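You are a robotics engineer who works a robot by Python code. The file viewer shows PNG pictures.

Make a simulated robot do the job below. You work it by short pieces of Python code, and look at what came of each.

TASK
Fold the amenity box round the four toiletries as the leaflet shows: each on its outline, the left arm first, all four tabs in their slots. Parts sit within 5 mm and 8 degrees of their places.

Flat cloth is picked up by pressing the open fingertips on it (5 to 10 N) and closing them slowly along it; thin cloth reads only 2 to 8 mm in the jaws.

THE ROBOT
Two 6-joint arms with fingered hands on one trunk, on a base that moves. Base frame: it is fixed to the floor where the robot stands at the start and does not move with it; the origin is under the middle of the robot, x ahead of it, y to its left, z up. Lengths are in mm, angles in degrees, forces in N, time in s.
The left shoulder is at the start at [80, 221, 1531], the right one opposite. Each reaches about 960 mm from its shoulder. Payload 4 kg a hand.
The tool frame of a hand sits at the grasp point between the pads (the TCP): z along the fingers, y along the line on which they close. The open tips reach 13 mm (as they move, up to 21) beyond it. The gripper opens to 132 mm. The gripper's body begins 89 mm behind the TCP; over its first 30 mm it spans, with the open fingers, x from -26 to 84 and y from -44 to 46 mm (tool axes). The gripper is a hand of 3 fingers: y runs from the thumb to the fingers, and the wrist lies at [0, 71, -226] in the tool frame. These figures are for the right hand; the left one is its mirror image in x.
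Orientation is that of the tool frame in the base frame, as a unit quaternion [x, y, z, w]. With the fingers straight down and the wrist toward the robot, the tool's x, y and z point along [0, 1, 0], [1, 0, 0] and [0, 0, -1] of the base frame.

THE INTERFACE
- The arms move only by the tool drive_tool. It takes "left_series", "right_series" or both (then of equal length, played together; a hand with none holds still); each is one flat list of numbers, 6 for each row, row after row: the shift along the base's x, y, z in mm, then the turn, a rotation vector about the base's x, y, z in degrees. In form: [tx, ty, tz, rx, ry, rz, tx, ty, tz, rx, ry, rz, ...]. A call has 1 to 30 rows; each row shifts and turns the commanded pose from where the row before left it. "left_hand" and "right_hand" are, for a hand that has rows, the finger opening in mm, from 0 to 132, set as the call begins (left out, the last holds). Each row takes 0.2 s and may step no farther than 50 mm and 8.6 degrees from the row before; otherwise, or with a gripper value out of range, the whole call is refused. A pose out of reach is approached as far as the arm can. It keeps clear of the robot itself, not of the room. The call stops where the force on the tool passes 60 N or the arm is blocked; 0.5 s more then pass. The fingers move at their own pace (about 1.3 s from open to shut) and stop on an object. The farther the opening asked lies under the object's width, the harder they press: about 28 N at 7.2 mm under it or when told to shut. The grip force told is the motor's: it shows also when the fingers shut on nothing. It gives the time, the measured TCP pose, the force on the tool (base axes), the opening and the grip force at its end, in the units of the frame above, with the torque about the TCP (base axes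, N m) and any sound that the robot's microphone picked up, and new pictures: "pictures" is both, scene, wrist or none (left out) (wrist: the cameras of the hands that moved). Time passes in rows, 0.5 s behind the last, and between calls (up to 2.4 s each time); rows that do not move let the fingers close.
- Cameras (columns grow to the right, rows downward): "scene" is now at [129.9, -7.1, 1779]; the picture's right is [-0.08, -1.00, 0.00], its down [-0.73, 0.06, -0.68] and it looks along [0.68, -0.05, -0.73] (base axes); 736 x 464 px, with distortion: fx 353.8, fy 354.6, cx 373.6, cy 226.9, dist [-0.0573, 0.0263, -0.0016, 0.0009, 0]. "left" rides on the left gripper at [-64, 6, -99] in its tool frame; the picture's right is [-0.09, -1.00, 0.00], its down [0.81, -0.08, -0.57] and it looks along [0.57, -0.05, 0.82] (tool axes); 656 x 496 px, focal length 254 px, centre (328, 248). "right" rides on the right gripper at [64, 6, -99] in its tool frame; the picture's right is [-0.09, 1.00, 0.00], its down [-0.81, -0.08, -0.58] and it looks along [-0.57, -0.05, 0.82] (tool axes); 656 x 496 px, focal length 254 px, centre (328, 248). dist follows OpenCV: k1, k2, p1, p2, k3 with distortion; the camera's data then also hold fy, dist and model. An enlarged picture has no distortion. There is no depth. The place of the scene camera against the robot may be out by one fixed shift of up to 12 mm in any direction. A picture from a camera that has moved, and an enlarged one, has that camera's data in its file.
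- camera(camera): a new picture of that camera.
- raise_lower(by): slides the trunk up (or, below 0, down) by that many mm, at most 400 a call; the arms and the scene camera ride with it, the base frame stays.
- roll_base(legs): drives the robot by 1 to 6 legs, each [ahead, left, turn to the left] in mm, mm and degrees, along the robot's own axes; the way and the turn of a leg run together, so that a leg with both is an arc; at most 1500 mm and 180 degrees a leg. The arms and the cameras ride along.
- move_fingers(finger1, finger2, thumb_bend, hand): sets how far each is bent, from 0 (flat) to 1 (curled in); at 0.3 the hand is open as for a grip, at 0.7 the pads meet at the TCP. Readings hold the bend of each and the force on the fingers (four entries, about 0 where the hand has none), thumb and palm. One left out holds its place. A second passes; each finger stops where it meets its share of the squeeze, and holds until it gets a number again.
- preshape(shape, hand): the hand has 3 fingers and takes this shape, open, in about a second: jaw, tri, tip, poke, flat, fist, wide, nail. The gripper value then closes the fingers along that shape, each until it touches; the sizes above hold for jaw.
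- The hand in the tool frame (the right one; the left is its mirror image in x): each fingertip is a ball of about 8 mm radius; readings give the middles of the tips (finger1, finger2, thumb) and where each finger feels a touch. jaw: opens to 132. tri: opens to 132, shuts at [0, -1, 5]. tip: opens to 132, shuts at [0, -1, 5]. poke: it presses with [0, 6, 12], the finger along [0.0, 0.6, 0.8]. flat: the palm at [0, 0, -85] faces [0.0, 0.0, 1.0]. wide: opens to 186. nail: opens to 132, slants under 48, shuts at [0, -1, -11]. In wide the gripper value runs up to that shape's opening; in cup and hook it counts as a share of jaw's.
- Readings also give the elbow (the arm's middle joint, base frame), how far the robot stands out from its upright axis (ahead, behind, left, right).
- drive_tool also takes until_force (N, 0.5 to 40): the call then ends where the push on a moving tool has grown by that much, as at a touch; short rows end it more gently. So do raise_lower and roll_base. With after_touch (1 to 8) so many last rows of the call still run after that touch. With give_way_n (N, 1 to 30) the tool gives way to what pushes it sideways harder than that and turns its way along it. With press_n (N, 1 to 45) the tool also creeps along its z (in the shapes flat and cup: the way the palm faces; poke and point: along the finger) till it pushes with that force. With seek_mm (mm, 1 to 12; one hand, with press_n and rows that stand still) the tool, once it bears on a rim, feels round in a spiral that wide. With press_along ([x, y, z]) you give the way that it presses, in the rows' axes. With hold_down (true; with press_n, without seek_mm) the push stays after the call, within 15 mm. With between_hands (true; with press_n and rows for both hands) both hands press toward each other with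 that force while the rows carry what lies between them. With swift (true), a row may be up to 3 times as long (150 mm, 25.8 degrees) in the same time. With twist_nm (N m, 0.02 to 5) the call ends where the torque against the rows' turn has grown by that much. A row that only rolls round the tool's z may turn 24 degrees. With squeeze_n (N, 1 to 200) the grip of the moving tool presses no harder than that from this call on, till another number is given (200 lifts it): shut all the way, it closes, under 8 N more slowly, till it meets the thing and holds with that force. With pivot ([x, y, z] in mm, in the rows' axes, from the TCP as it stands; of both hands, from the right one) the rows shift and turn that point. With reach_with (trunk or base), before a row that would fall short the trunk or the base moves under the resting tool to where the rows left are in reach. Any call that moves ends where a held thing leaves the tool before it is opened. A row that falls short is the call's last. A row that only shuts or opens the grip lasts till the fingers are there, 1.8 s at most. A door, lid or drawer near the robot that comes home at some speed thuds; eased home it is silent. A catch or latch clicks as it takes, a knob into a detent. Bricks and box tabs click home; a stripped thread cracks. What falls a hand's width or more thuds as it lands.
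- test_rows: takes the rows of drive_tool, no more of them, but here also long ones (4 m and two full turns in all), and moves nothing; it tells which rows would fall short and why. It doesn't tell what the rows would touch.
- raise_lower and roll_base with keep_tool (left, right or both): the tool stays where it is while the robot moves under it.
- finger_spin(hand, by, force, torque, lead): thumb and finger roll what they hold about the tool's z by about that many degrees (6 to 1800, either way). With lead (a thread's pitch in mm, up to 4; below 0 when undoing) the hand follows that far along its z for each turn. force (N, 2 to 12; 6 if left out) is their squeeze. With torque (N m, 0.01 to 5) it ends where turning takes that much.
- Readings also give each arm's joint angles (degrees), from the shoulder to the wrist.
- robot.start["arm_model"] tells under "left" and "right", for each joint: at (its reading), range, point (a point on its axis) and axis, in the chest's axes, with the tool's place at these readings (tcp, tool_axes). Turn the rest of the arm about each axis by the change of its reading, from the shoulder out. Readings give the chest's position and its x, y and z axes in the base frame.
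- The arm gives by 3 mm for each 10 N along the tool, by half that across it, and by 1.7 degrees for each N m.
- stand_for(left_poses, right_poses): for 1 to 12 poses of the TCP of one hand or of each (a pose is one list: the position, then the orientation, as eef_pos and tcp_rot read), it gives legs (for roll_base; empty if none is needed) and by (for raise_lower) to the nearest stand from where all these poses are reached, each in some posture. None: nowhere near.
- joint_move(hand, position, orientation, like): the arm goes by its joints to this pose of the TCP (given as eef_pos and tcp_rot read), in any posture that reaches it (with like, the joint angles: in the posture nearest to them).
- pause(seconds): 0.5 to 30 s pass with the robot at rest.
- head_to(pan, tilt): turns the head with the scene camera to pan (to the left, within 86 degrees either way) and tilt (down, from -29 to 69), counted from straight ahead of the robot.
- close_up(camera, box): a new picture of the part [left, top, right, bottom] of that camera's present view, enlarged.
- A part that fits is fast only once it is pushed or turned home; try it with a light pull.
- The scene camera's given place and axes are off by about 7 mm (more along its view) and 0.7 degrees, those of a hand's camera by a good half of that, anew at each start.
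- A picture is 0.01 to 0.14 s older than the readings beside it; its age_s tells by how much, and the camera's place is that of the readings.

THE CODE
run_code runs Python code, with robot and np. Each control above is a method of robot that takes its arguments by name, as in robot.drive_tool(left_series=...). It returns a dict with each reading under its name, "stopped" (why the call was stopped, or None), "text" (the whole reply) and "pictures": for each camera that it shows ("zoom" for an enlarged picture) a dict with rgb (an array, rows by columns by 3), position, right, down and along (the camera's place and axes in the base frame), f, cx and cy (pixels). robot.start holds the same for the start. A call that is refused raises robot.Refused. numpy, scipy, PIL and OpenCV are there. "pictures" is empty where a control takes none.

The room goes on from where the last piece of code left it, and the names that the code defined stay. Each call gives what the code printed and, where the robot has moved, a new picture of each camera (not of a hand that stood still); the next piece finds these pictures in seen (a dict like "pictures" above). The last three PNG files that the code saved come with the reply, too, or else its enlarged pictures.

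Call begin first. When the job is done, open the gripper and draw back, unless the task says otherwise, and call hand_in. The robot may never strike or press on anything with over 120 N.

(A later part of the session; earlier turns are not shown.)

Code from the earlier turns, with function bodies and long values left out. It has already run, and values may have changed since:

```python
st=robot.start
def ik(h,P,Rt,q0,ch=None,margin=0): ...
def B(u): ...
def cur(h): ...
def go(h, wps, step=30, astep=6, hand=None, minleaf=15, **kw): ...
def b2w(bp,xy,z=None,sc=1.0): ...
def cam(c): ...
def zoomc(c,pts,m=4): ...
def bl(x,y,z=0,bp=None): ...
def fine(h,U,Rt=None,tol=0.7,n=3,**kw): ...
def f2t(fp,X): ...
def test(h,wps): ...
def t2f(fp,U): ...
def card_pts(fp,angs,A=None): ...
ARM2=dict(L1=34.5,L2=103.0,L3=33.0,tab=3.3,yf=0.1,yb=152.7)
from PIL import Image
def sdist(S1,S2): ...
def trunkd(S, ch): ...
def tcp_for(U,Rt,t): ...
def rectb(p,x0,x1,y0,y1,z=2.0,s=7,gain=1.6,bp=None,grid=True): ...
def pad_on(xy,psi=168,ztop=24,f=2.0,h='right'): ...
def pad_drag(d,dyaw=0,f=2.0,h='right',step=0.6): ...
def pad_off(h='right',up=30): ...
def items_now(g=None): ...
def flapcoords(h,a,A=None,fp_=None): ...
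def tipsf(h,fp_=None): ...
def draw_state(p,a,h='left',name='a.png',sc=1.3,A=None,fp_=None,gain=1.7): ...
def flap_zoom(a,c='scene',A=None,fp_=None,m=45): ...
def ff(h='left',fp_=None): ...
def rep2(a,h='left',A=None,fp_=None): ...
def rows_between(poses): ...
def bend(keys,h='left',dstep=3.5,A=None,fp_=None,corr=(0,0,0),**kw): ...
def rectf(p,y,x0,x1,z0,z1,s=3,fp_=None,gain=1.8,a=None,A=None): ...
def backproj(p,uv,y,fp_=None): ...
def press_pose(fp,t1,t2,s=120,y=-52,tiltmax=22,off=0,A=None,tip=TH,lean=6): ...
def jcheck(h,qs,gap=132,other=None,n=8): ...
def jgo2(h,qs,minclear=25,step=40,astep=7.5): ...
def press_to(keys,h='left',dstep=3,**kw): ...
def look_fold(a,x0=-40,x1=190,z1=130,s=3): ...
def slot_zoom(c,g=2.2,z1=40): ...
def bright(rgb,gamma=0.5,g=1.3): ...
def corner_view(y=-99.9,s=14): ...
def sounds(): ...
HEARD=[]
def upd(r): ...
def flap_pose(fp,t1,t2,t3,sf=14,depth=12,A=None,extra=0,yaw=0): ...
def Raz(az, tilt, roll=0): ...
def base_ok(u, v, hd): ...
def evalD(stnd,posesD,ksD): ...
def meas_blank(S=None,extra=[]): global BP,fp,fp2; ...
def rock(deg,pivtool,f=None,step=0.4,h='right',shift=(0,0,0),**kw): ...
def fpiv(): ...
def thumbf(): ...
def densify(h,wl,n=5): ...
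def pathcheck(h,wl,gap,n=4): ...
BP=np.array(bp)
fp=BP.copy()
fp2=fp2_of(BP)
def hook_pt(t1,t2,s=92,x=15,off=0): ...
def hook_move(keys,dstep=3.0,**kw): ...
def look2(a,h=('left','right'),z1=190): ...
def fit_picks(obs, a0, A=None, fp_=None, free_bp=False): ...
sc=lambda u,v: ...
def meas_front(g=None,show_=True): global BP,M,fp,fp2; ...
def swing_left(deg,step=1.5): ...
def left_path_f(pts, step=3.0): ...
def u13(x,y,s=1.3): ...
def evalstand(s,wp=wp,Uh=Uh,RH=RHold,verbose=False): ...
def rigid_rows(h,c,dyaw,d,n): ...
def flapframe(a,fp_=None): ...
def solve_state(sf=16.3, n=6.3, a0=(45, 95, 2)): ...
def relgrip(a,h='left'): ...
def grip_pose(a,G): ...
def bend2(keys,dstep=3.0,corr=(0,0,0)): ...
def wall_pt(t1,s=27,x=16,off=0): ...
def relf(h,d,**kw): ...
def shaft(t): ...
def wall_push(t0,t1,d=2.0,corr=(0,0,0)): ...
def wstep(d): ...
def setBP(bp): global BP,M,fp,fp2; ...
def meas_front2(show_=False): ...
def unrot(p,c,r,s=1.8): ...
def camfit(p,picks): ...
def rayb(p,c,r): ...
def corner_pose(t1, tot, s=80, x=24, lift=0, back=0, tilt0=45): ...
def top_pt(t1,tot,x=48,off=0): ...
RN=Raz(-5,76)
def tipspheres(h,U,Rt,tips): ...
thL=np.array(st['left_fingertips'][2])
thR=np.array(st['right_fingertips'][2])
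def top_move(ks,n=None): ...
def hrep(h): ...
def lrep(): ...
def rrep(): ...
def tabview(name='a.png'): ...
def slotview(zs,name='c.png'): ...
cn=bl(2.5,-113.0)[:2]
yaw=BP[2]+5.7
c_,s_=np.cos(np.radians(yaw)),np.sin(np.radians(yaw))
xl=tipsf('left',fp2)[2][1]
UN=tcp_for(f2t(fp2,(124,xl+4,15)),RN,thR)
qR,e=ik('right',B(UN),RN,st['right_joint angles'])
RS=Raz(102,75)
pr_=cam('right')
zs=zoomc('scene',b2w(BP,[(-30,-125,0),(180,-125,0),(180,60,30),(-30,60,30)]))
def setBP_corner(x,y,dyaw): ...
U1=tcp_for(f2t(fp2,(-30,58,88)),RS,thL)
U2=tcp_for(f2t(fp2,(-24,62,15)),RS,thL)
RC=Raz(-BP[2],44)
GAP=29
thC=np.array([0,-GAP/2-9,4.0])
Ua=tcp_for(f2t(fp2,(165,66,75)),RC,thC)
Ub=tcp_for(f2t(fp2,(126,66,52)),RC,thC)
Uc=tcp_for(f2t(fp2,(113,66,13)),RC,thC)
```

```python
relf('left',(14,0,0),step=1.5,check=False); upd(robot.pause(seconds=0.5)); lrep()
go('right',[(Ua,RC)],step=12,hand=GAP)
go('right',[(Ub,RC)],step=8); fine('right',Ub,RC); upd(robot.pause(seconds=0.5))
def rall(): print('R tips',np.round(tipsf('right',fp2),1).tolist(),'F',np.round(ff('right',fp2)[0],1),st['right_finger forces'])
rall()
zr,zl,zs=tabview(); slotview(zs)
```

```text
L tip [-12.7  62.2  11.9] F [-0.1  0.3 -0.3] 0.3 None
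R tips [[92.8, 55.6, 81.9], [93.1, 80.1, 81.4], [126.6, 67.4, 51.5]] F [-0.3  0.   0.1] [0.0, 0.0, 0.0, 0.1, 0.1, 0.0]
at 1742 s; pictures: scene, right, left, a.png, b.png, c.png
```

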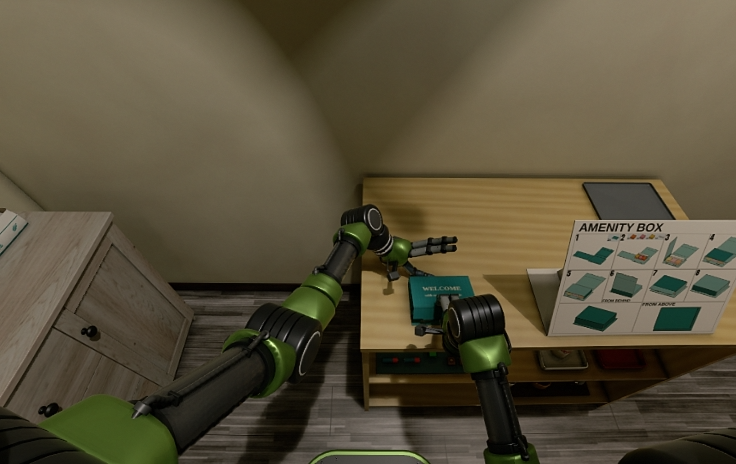

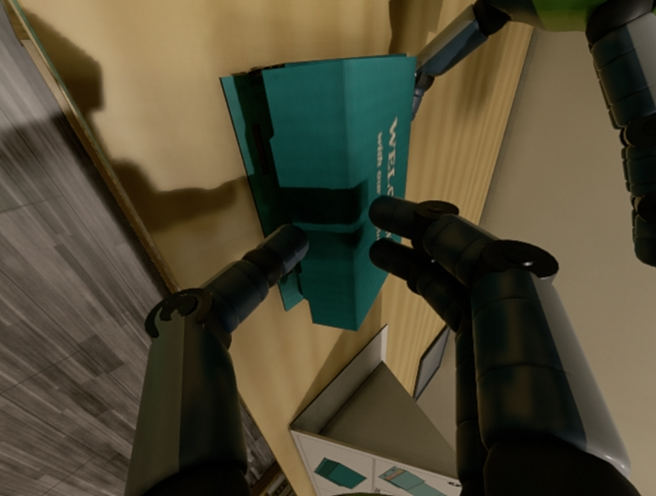

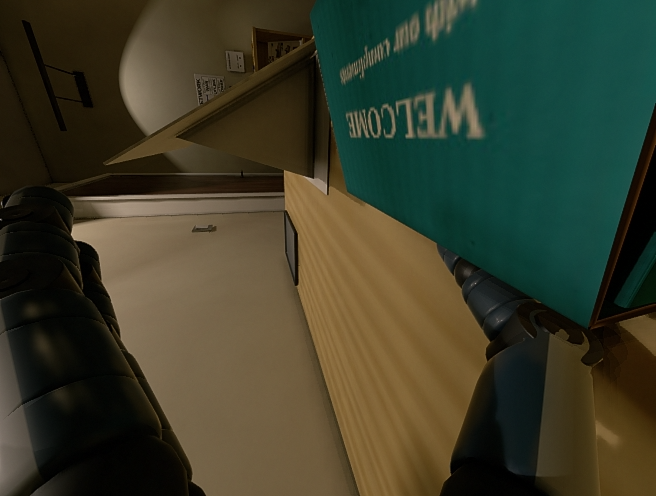

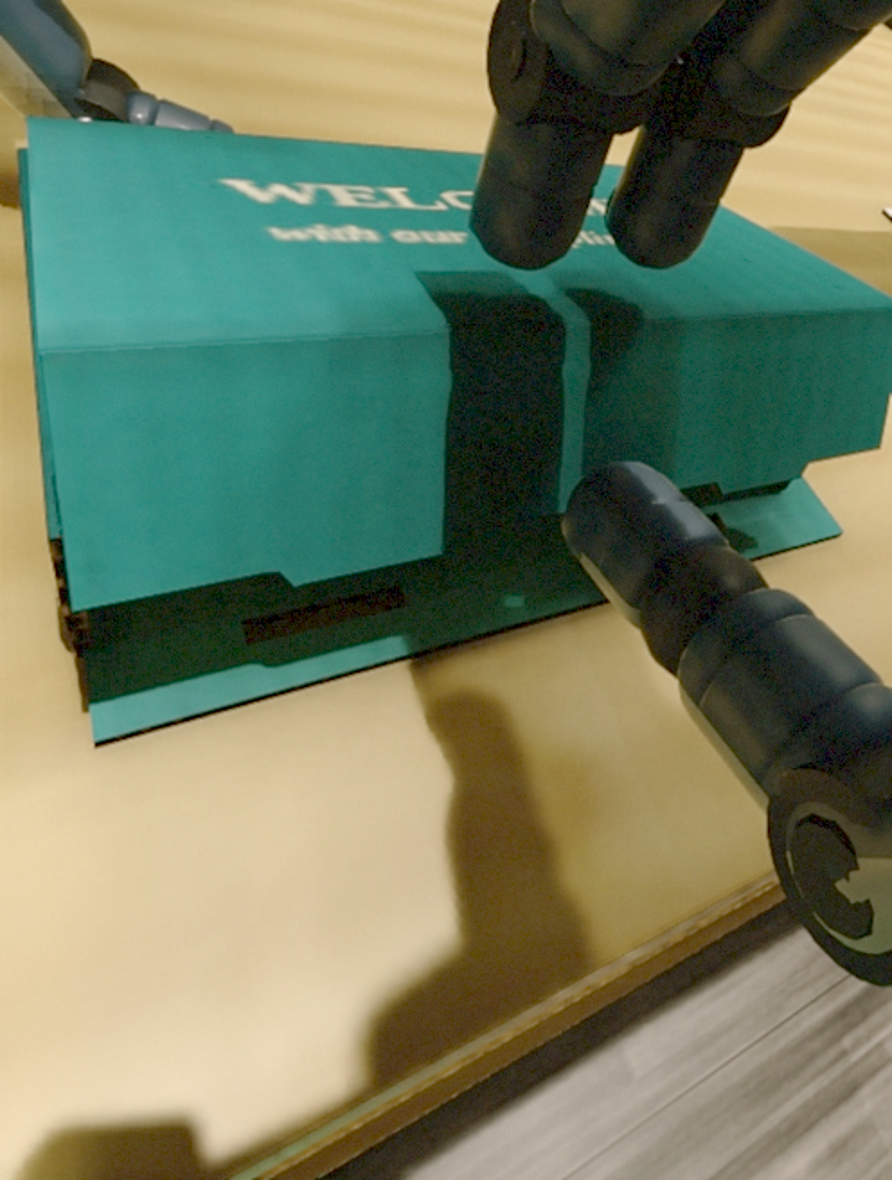

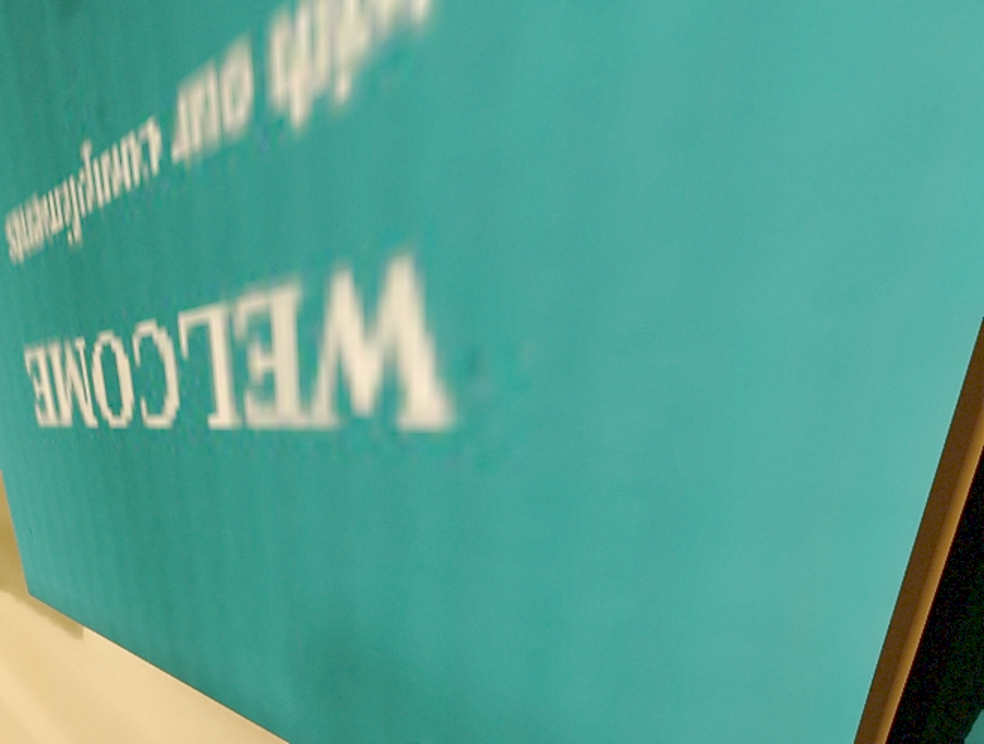

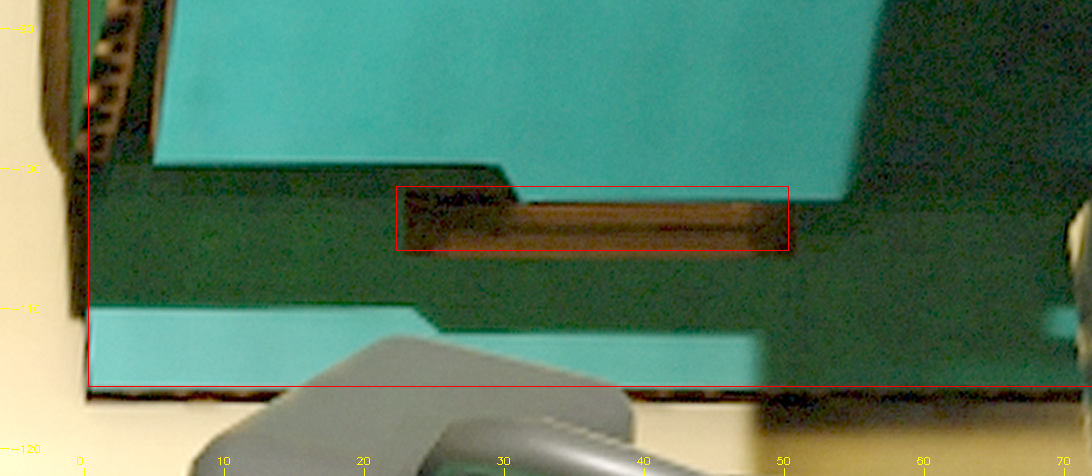

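```python
relf('left',(1,0,1.5),n=2,check=False)
relf('right',(-3,-3,-8),step=2,check=False); upd(robot.pause(seconds=0.5)); rall()
relf('right',(0,0,-14),step=2,check=False); upd(robot.pause(seconds=0.5)); rall()
dz=51-tipsf('right',fp2)[:2,2].mean()
relf('right',(0,0,dz),step=1.5,check=False); upd(robot.pause(seconds=0.5)); rall(); lrep()
def tabview2():
    zr=zoomc('right',b2w(BP,[(-5,-120,0),(165,-120,0),(165,-100,36),(-5,-100,36)]))
    im=bright(zr['rgb'],0.45,2.0)
    Image.fromarray(np.rot90(im).copy()).resize((int(im.shape[0]*1.6),int(im.shape[1]*1.6)),Image.BICUBIC).save('a.png')
    z2=zoomc('right',b2w(BP,[(-3,-118,0),(55,-118,0),(55,-100,14),(-3,-100,14)]))
    slotview(z2,'b.png')
    zs=zoomc('scene',b2w(BP,[(-8,-122,0),(75,-122,0),(75,-90,30),(-8,-90,30)])); slotview(zs)
    return zr,z2,zs
zr,z2,zs=tabview2()
```

```text
R tips [[89.8, 52.4, 76.0], [90.1, 76.9, 75.5], [123.6, 64.3, 45.6]] F [-0.1  0.1  0.1] [0.1, 0.0, 0.0, 0.1, 0.0, 0.0]
R tips [[89.7, 52.3, 61.6], [90.0, 76.8, 61.1], [123.5, 64.2, 31.2]] F [ 0.  -0.2  0.2] [0.2, 0.2, 0.0, 0.0, 0.0, 0.1]
R tips [[89.8, 51.8, 51.5], [90.3, 75.5, 49.8], [123.6, 63.7, 21.1]] F [0.5 0.2 0.7] [0.1, 0.7, 0.1, 0.1, 0.1, 0.1]
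L tip [-11.4  62.4  15.3] F [-0.3 -0.3 -0. ] 0.4 [-8.0, -60.1, 5.6]
at 1749 s; pictures: scene, right, a.png, b.png, c.png
```

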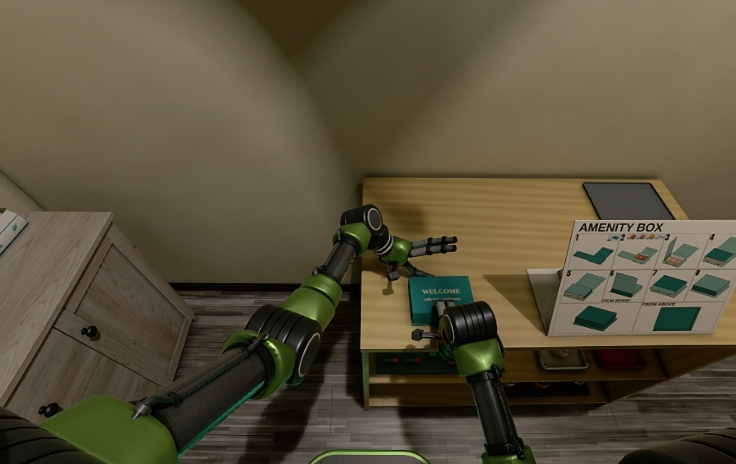

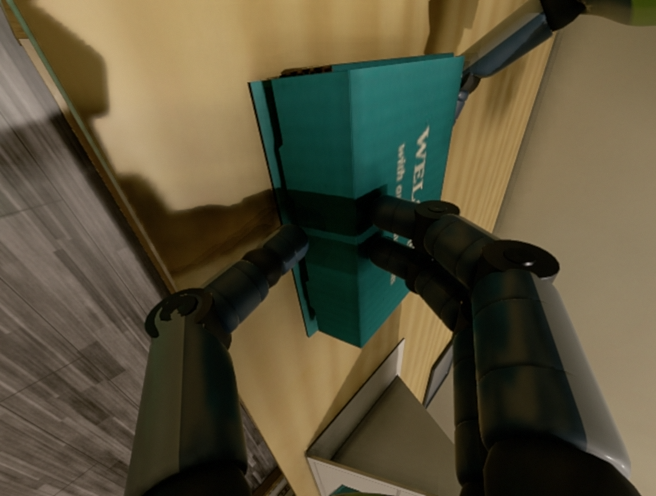

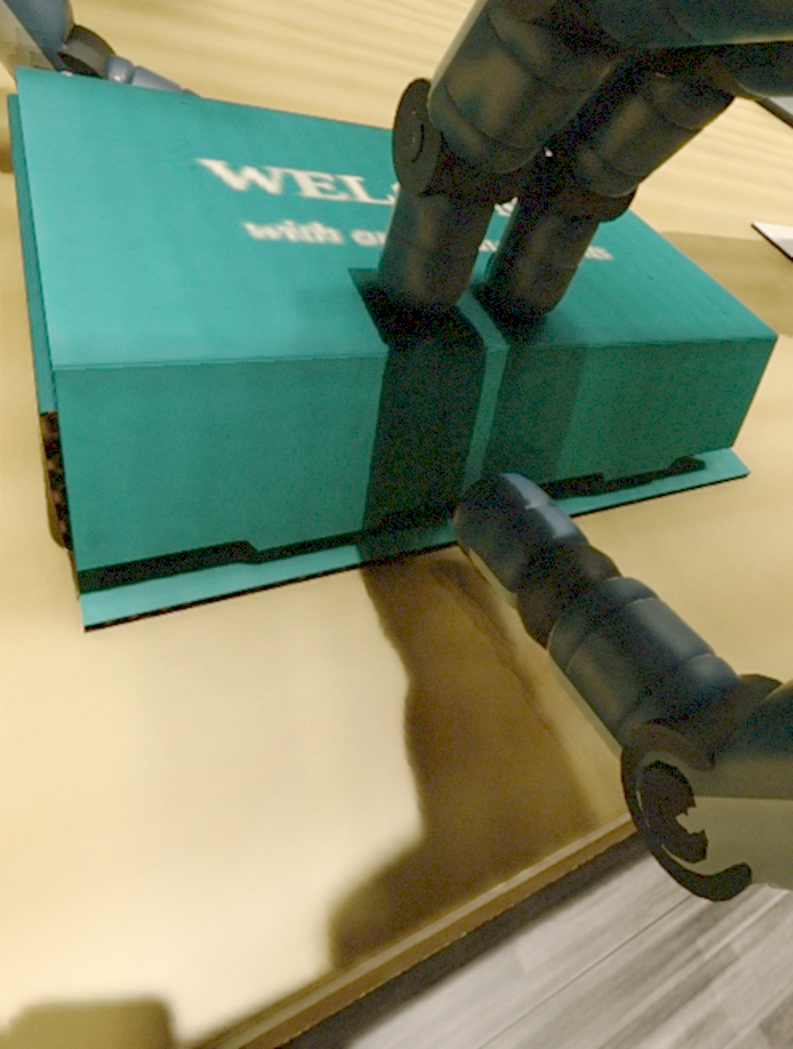

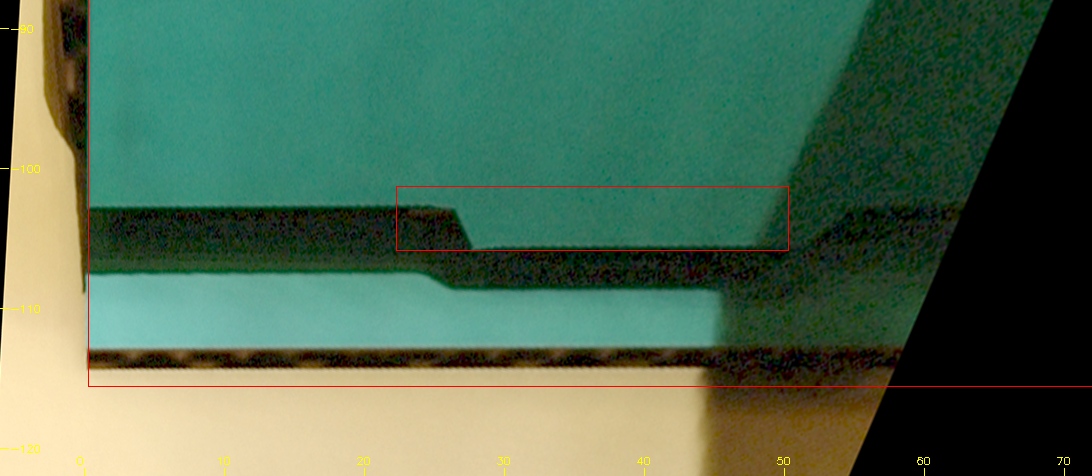

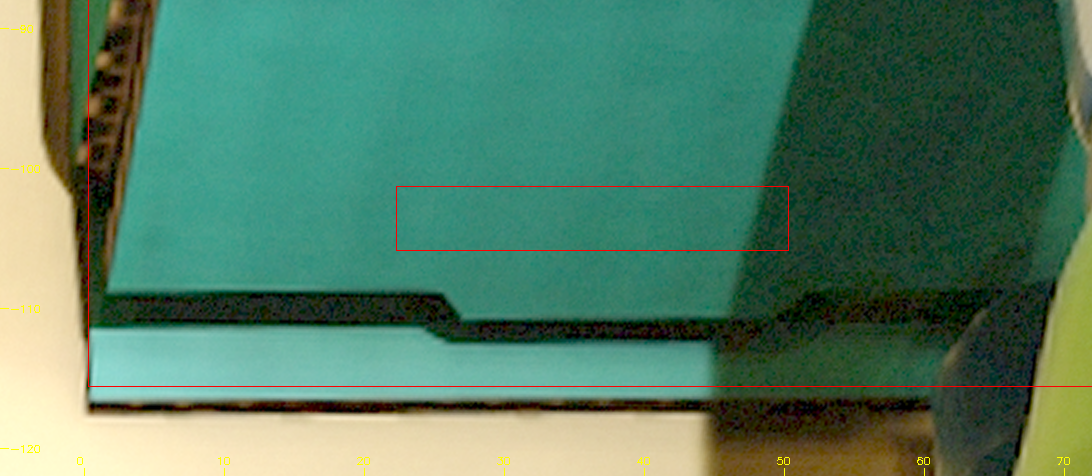

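```python
relf('right',(-5,0,-1),step=1.2,check=False); upd(robot.pause(seconds=0.5)); rall(); lrep()
for i in range(3):
    relf('right',(-2,0,0),step=0.7,check=False); upd(robot.pause(seconds=0.5)); rall(); lrep()
    if ff('right',fp2)[0][0]>9: break
zr,z2,zs=tabview2()
```

```text
R tips [[83.9, 53.5, 50.7], [83.8, 77.8, 49.3], [117.7, 65.4, 20.3]] F [0.8 0.1 0.9] [0.0, 0.7, 0.0, 0.1, 0.0, 0.0]
L tip [-11.5  62.4  15.3] F [-0.5  0.1 -0. ] 0.4 [-8.0, -59.9, 5.8]
R tips [[82.8, 51.4, 50.6], [83.7, 76.1, 49.4], [117.5, 63.9, 18.9]] F [ 1.2 -0.4  0.6] [0.1, 0.1, 0.0, 0.0, 1.1, 0.0]
L tip [-11.6  62.2  15.5] F [-0.8  0.2 -0.1] 0.7 [-7.6, -59.7, 6.2]
R tips [[79.7, 51.8, 50.6], [80.5, 76.5, 49.4], [114.3, 64.2, 18.9]] F [ 1.3 -0.2  0.1] [0.0, 0.0, 0.0, 0.1, 1.3, 0.0]
L tip [-11.6  62.3  15.4] F [-0.6 -0.2 -0. ] 0.9 [-8.2, -59.6, 5.2]
R tips [[77.7, 52.5, 50.2], [78.6, 77.2, 49.0], [112.4, 65.0, 18.5]] F [1.9 0.  0.2] [0.0, 0.2, 0.1, 0.1, 1.6, 0.0]
L tip [-11.8  62.2  15.5] F [-0.9 -0.1 -0. ] 1.2 [-7.4, -60.0, 5.3]
at 1755 s; pictures: scene, right, a.png, b.png, c.png
```

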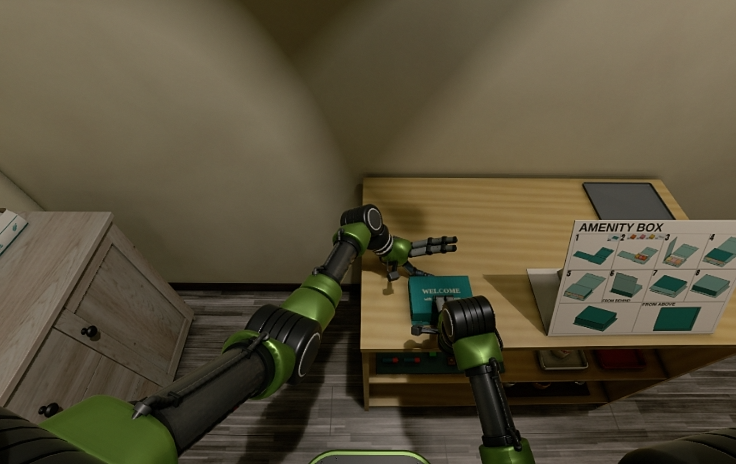

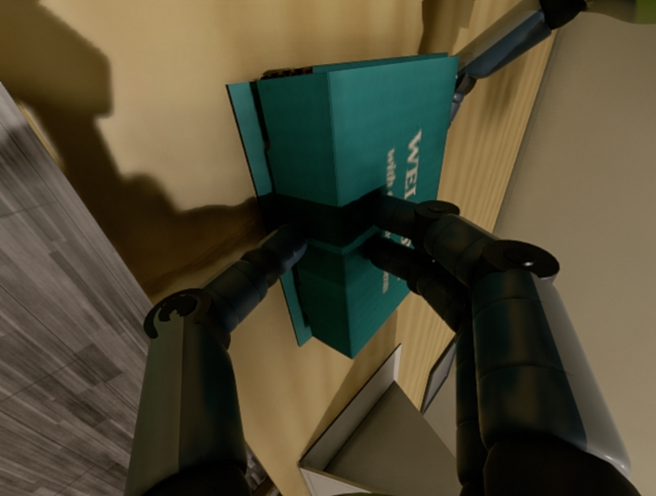

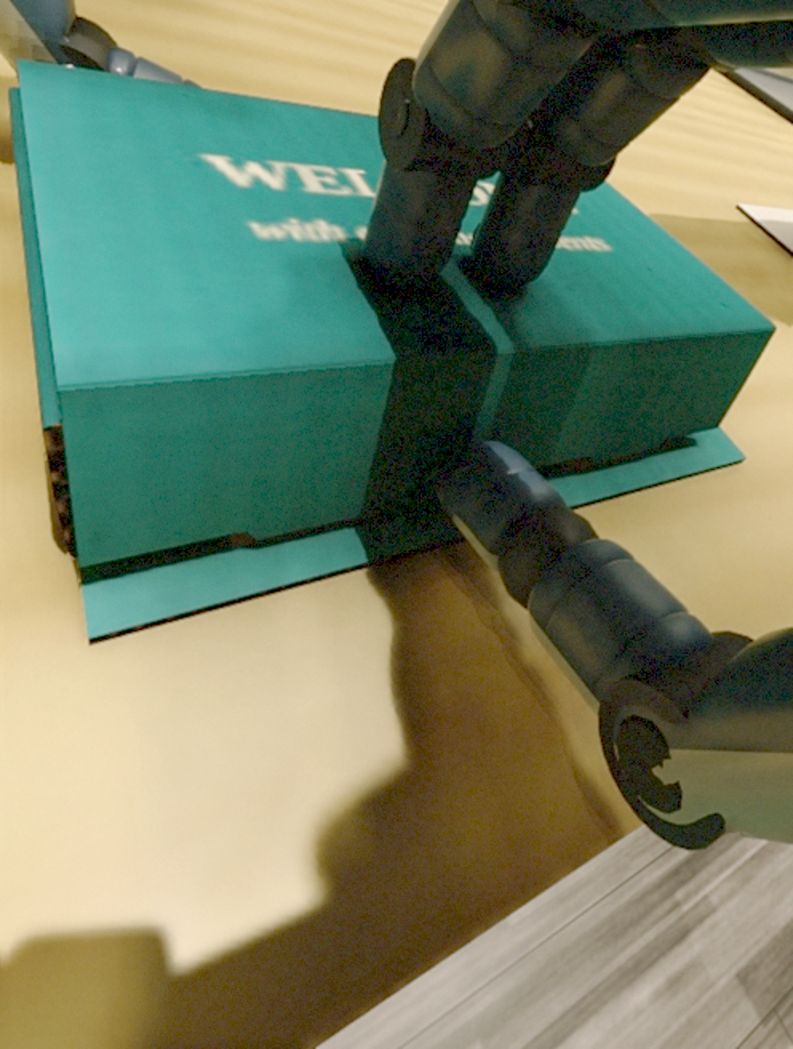

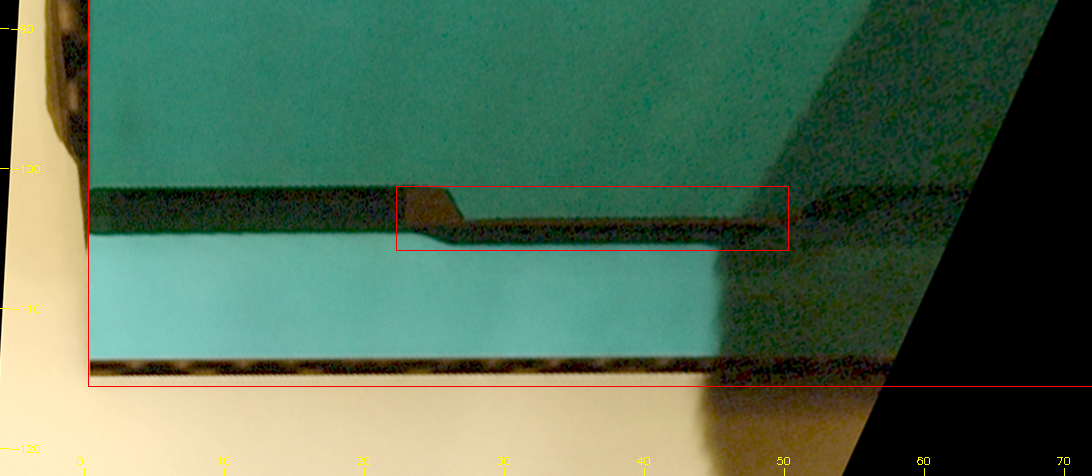

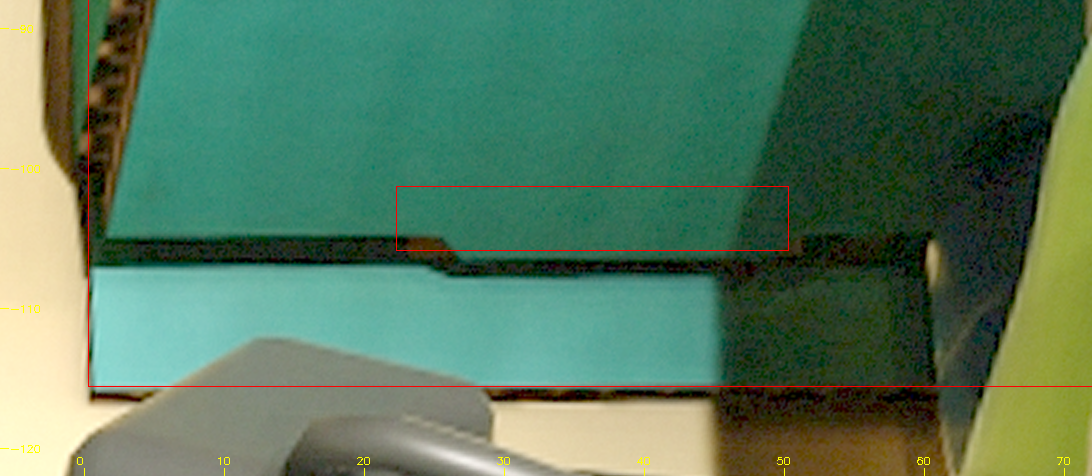

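```python
relf('right',(-1.8,0,-0.5),step=0.6,check=False); upd(robot.pause(seconds=0.5)); rall(); lrep()
zr,z2,zs=tabview2()
```

```text
R tips [[76.8, 52.2, 49.2], [78.1, 75.8, 48.6], [111.4, 64.6, 17.5]] F [ 2.2 -0.1 -0.2] [0.1, 0.2, 0.0, 0.0, 2.0, 0.1]
L tip [-11.9  62.2  15.4] F [-1.9 -0.4 -0.3] 1.9 [-7.0, -60.1, 5.2]
at 1757 s; pictures: scene, a.png, b.png, c.png
```

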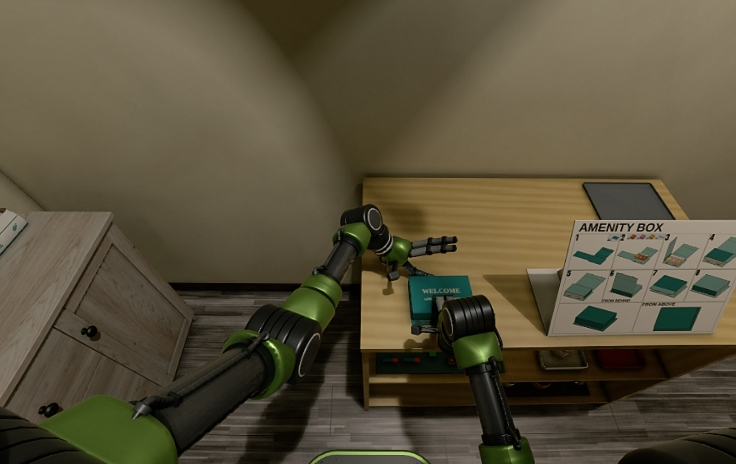

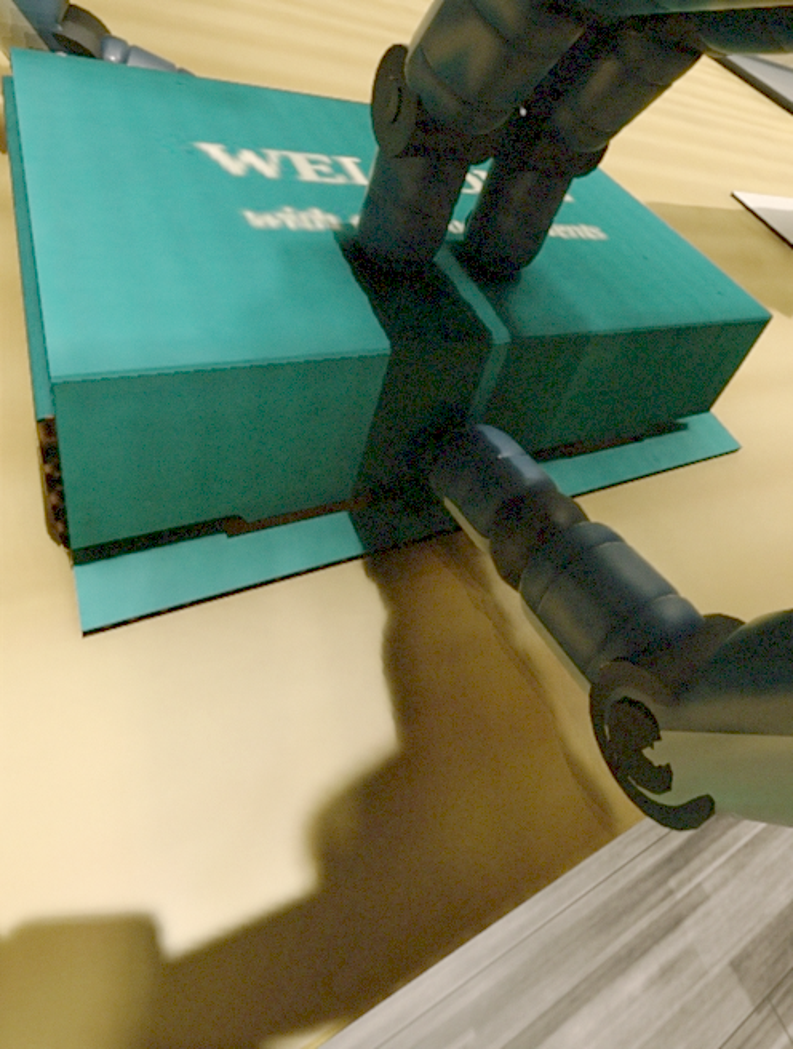

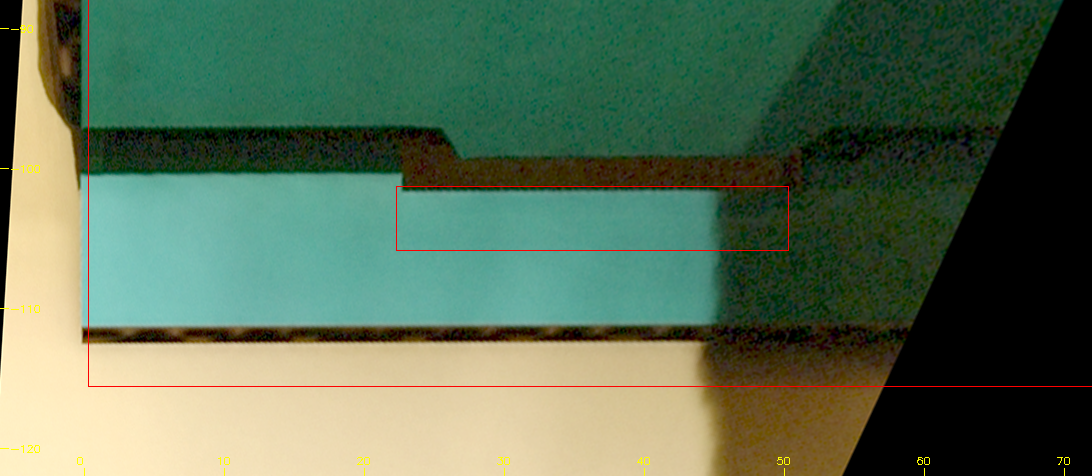

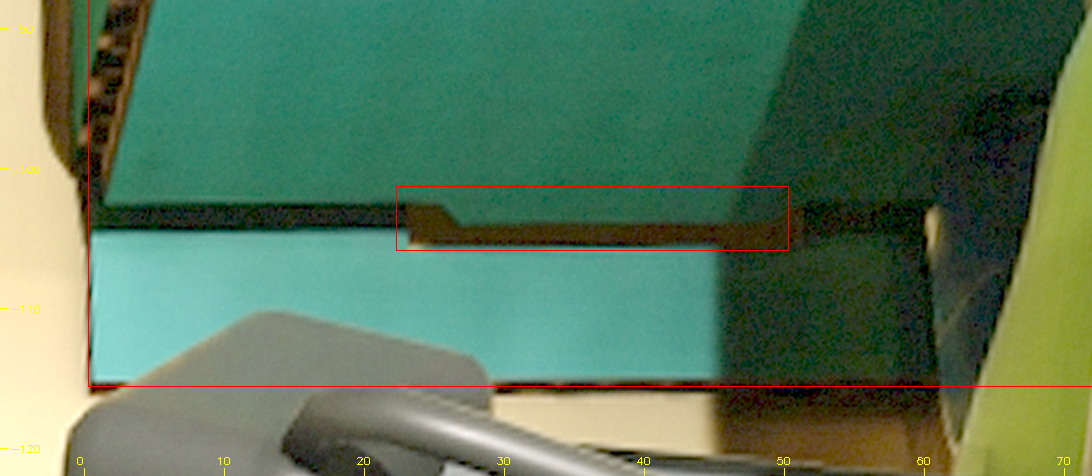

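```python
nH=len(HEARD)
for i in range(5):
    relf('right',(0,0,-1.6),step=0.55,check=False); upd(robot.pause(seconds=0.5)); rall()
    if len(HEARD)>nH or ff('right',fp2)[0][2]>6: break
lrep()
zr,z2,zs=tabview2()
```

```text
R tips [[77.0, 53.0, 45.5], [77.8, 76.8, 46.3], [110.2, 64.7, 17.0]] F [1.3 0.7 0.7] [0.7, 0.5, 0.0, 0.0, 1.6, 0.1]
R tips [[77.2, 50.9, 47.2], [77.9, 74.7, 47.9], [110.7, 63.2, 15.8]] F [0.6 0.5 0.5] [0.0, 0.1, 0.0, 0.1, 0.9, 0.0]
HEARD click, click
R tips [[74.8, 52.3, 44.6], [75.4, 76.7, 44.8], [110.0, 64.4, 12.9]] F [ 2.6 -0.4  3.2] [1.1, 1.2, 0.0, 0.0, 1.5, 0.0]
L tip [-11.7  62.   15.5] F [-1.8  0.   0. ] 1.6 [-7.6, -60.6, 5.1]
at 1761 s; pictures: scene, right, a.png, b.png, c.png
```

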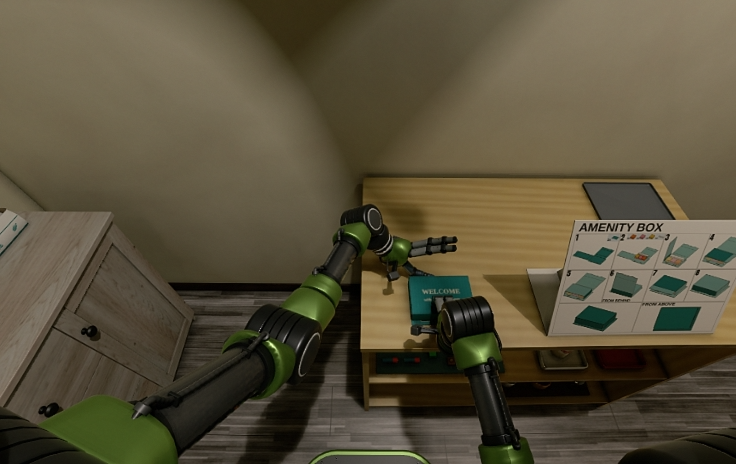

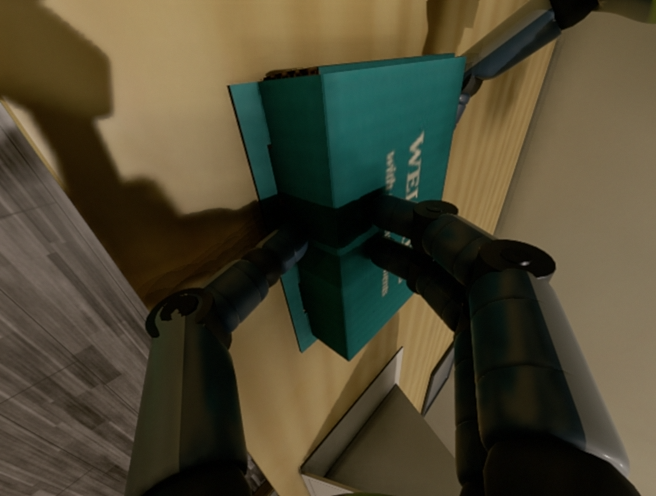

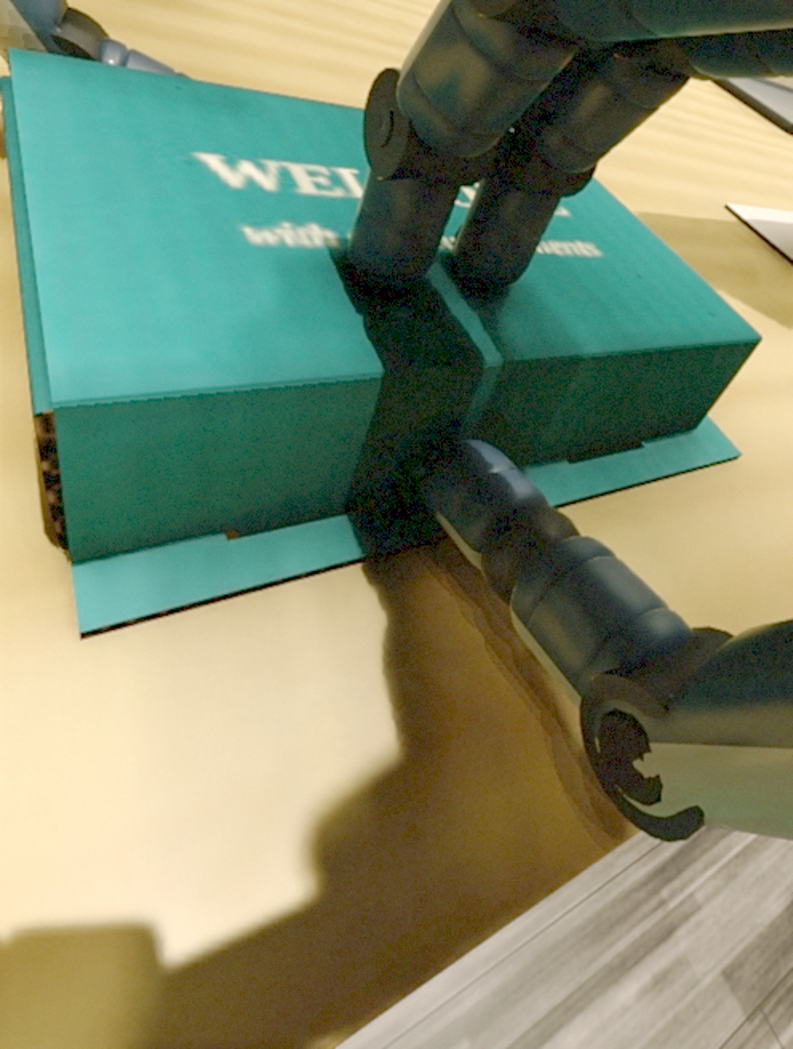

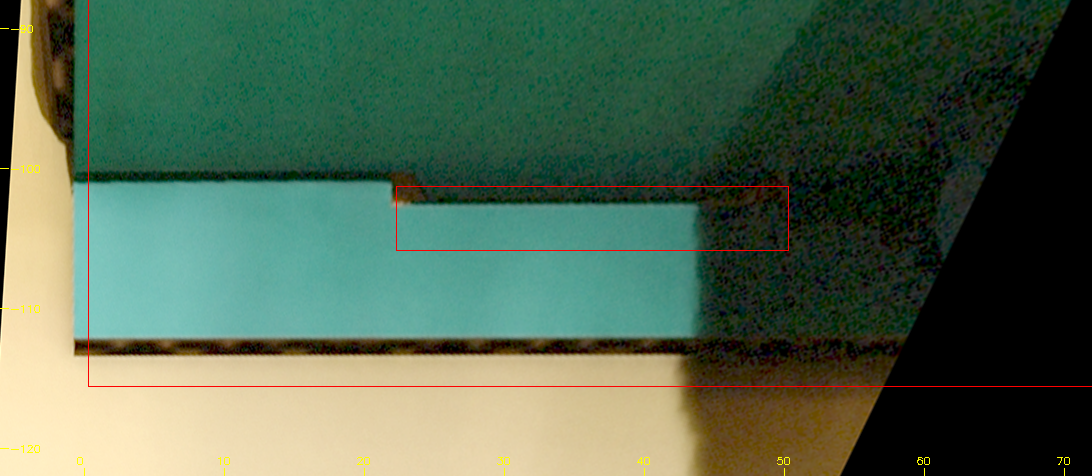

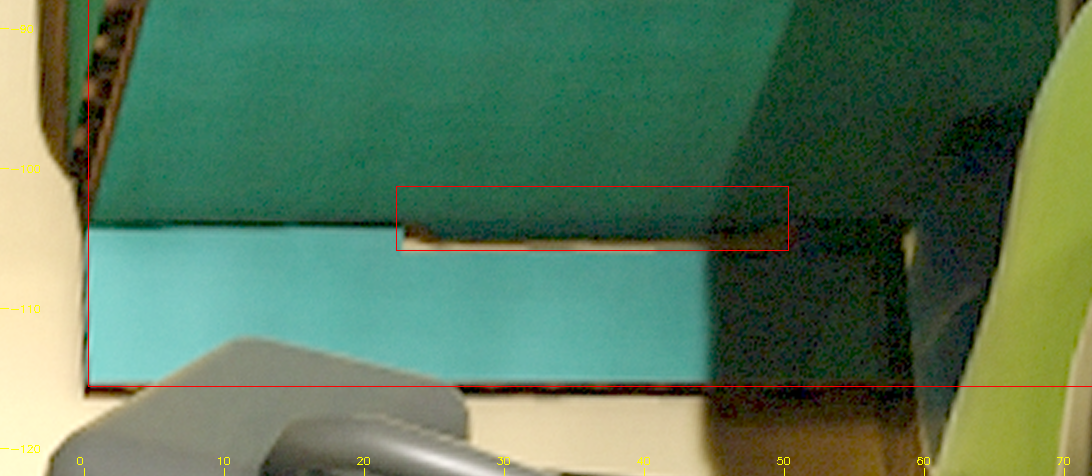

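```python
relf('right',(0.5,0,-1.2),step=0.4,check=False); upd(robot.pause(seconds=0.8)); rall()
relf('right',(4,0,4),step=1.0,check=False); upd(robot.pause(seconds=0.5)); rall(); lrep()
relf('left',(-15,0,3),step=2.5,check=False)
relf('right',(25,0,25),step=5); upd(robot.pause(seconds=0.5)); rall(); lrep()
relf('left',(-10,-30,80),step=12)
upd(robot.pause(seconds=3))
zr,z2,zs=tabview2()
```

```text
R tips [[75.8, 51.8, 43.5], [78.0, 76.0, 43.3], [111.1, 64.2, 11.7]] F [ 0.9 -0.8  1.7] [1.2, 0.6, 0.1, 0.0, 1.4, 0.0]
R tips [[78.9, 52.4, 46.5], [81.2, 76.5, 46.4], [114.3, 64.9, 15.3]] F [-0.3  0.2 -0.1] [0.0, 0.0, 0.1, 0.0, 0.1, 0.0]
L tip [-11.5  62.2  15.4] F [-0.5 -0.  -0.1] 0.4 [-7.2, -60.0, 5.6]
R tips [[104.1, 51.4, 72.2], [106.4, 75.6, 72.1], [139.5, 64.0, 41.0]] F [-0.   0.   0.2] [0.0, 0.1, 0.1, 0.1, 0.1, 0.0]
L tip [-26.4  63.4  17.4] F [0.6 0.1 0. ] 0.1 None
at 1774 s; pictures: scene, right, left, a.png, b.png, c.png
```

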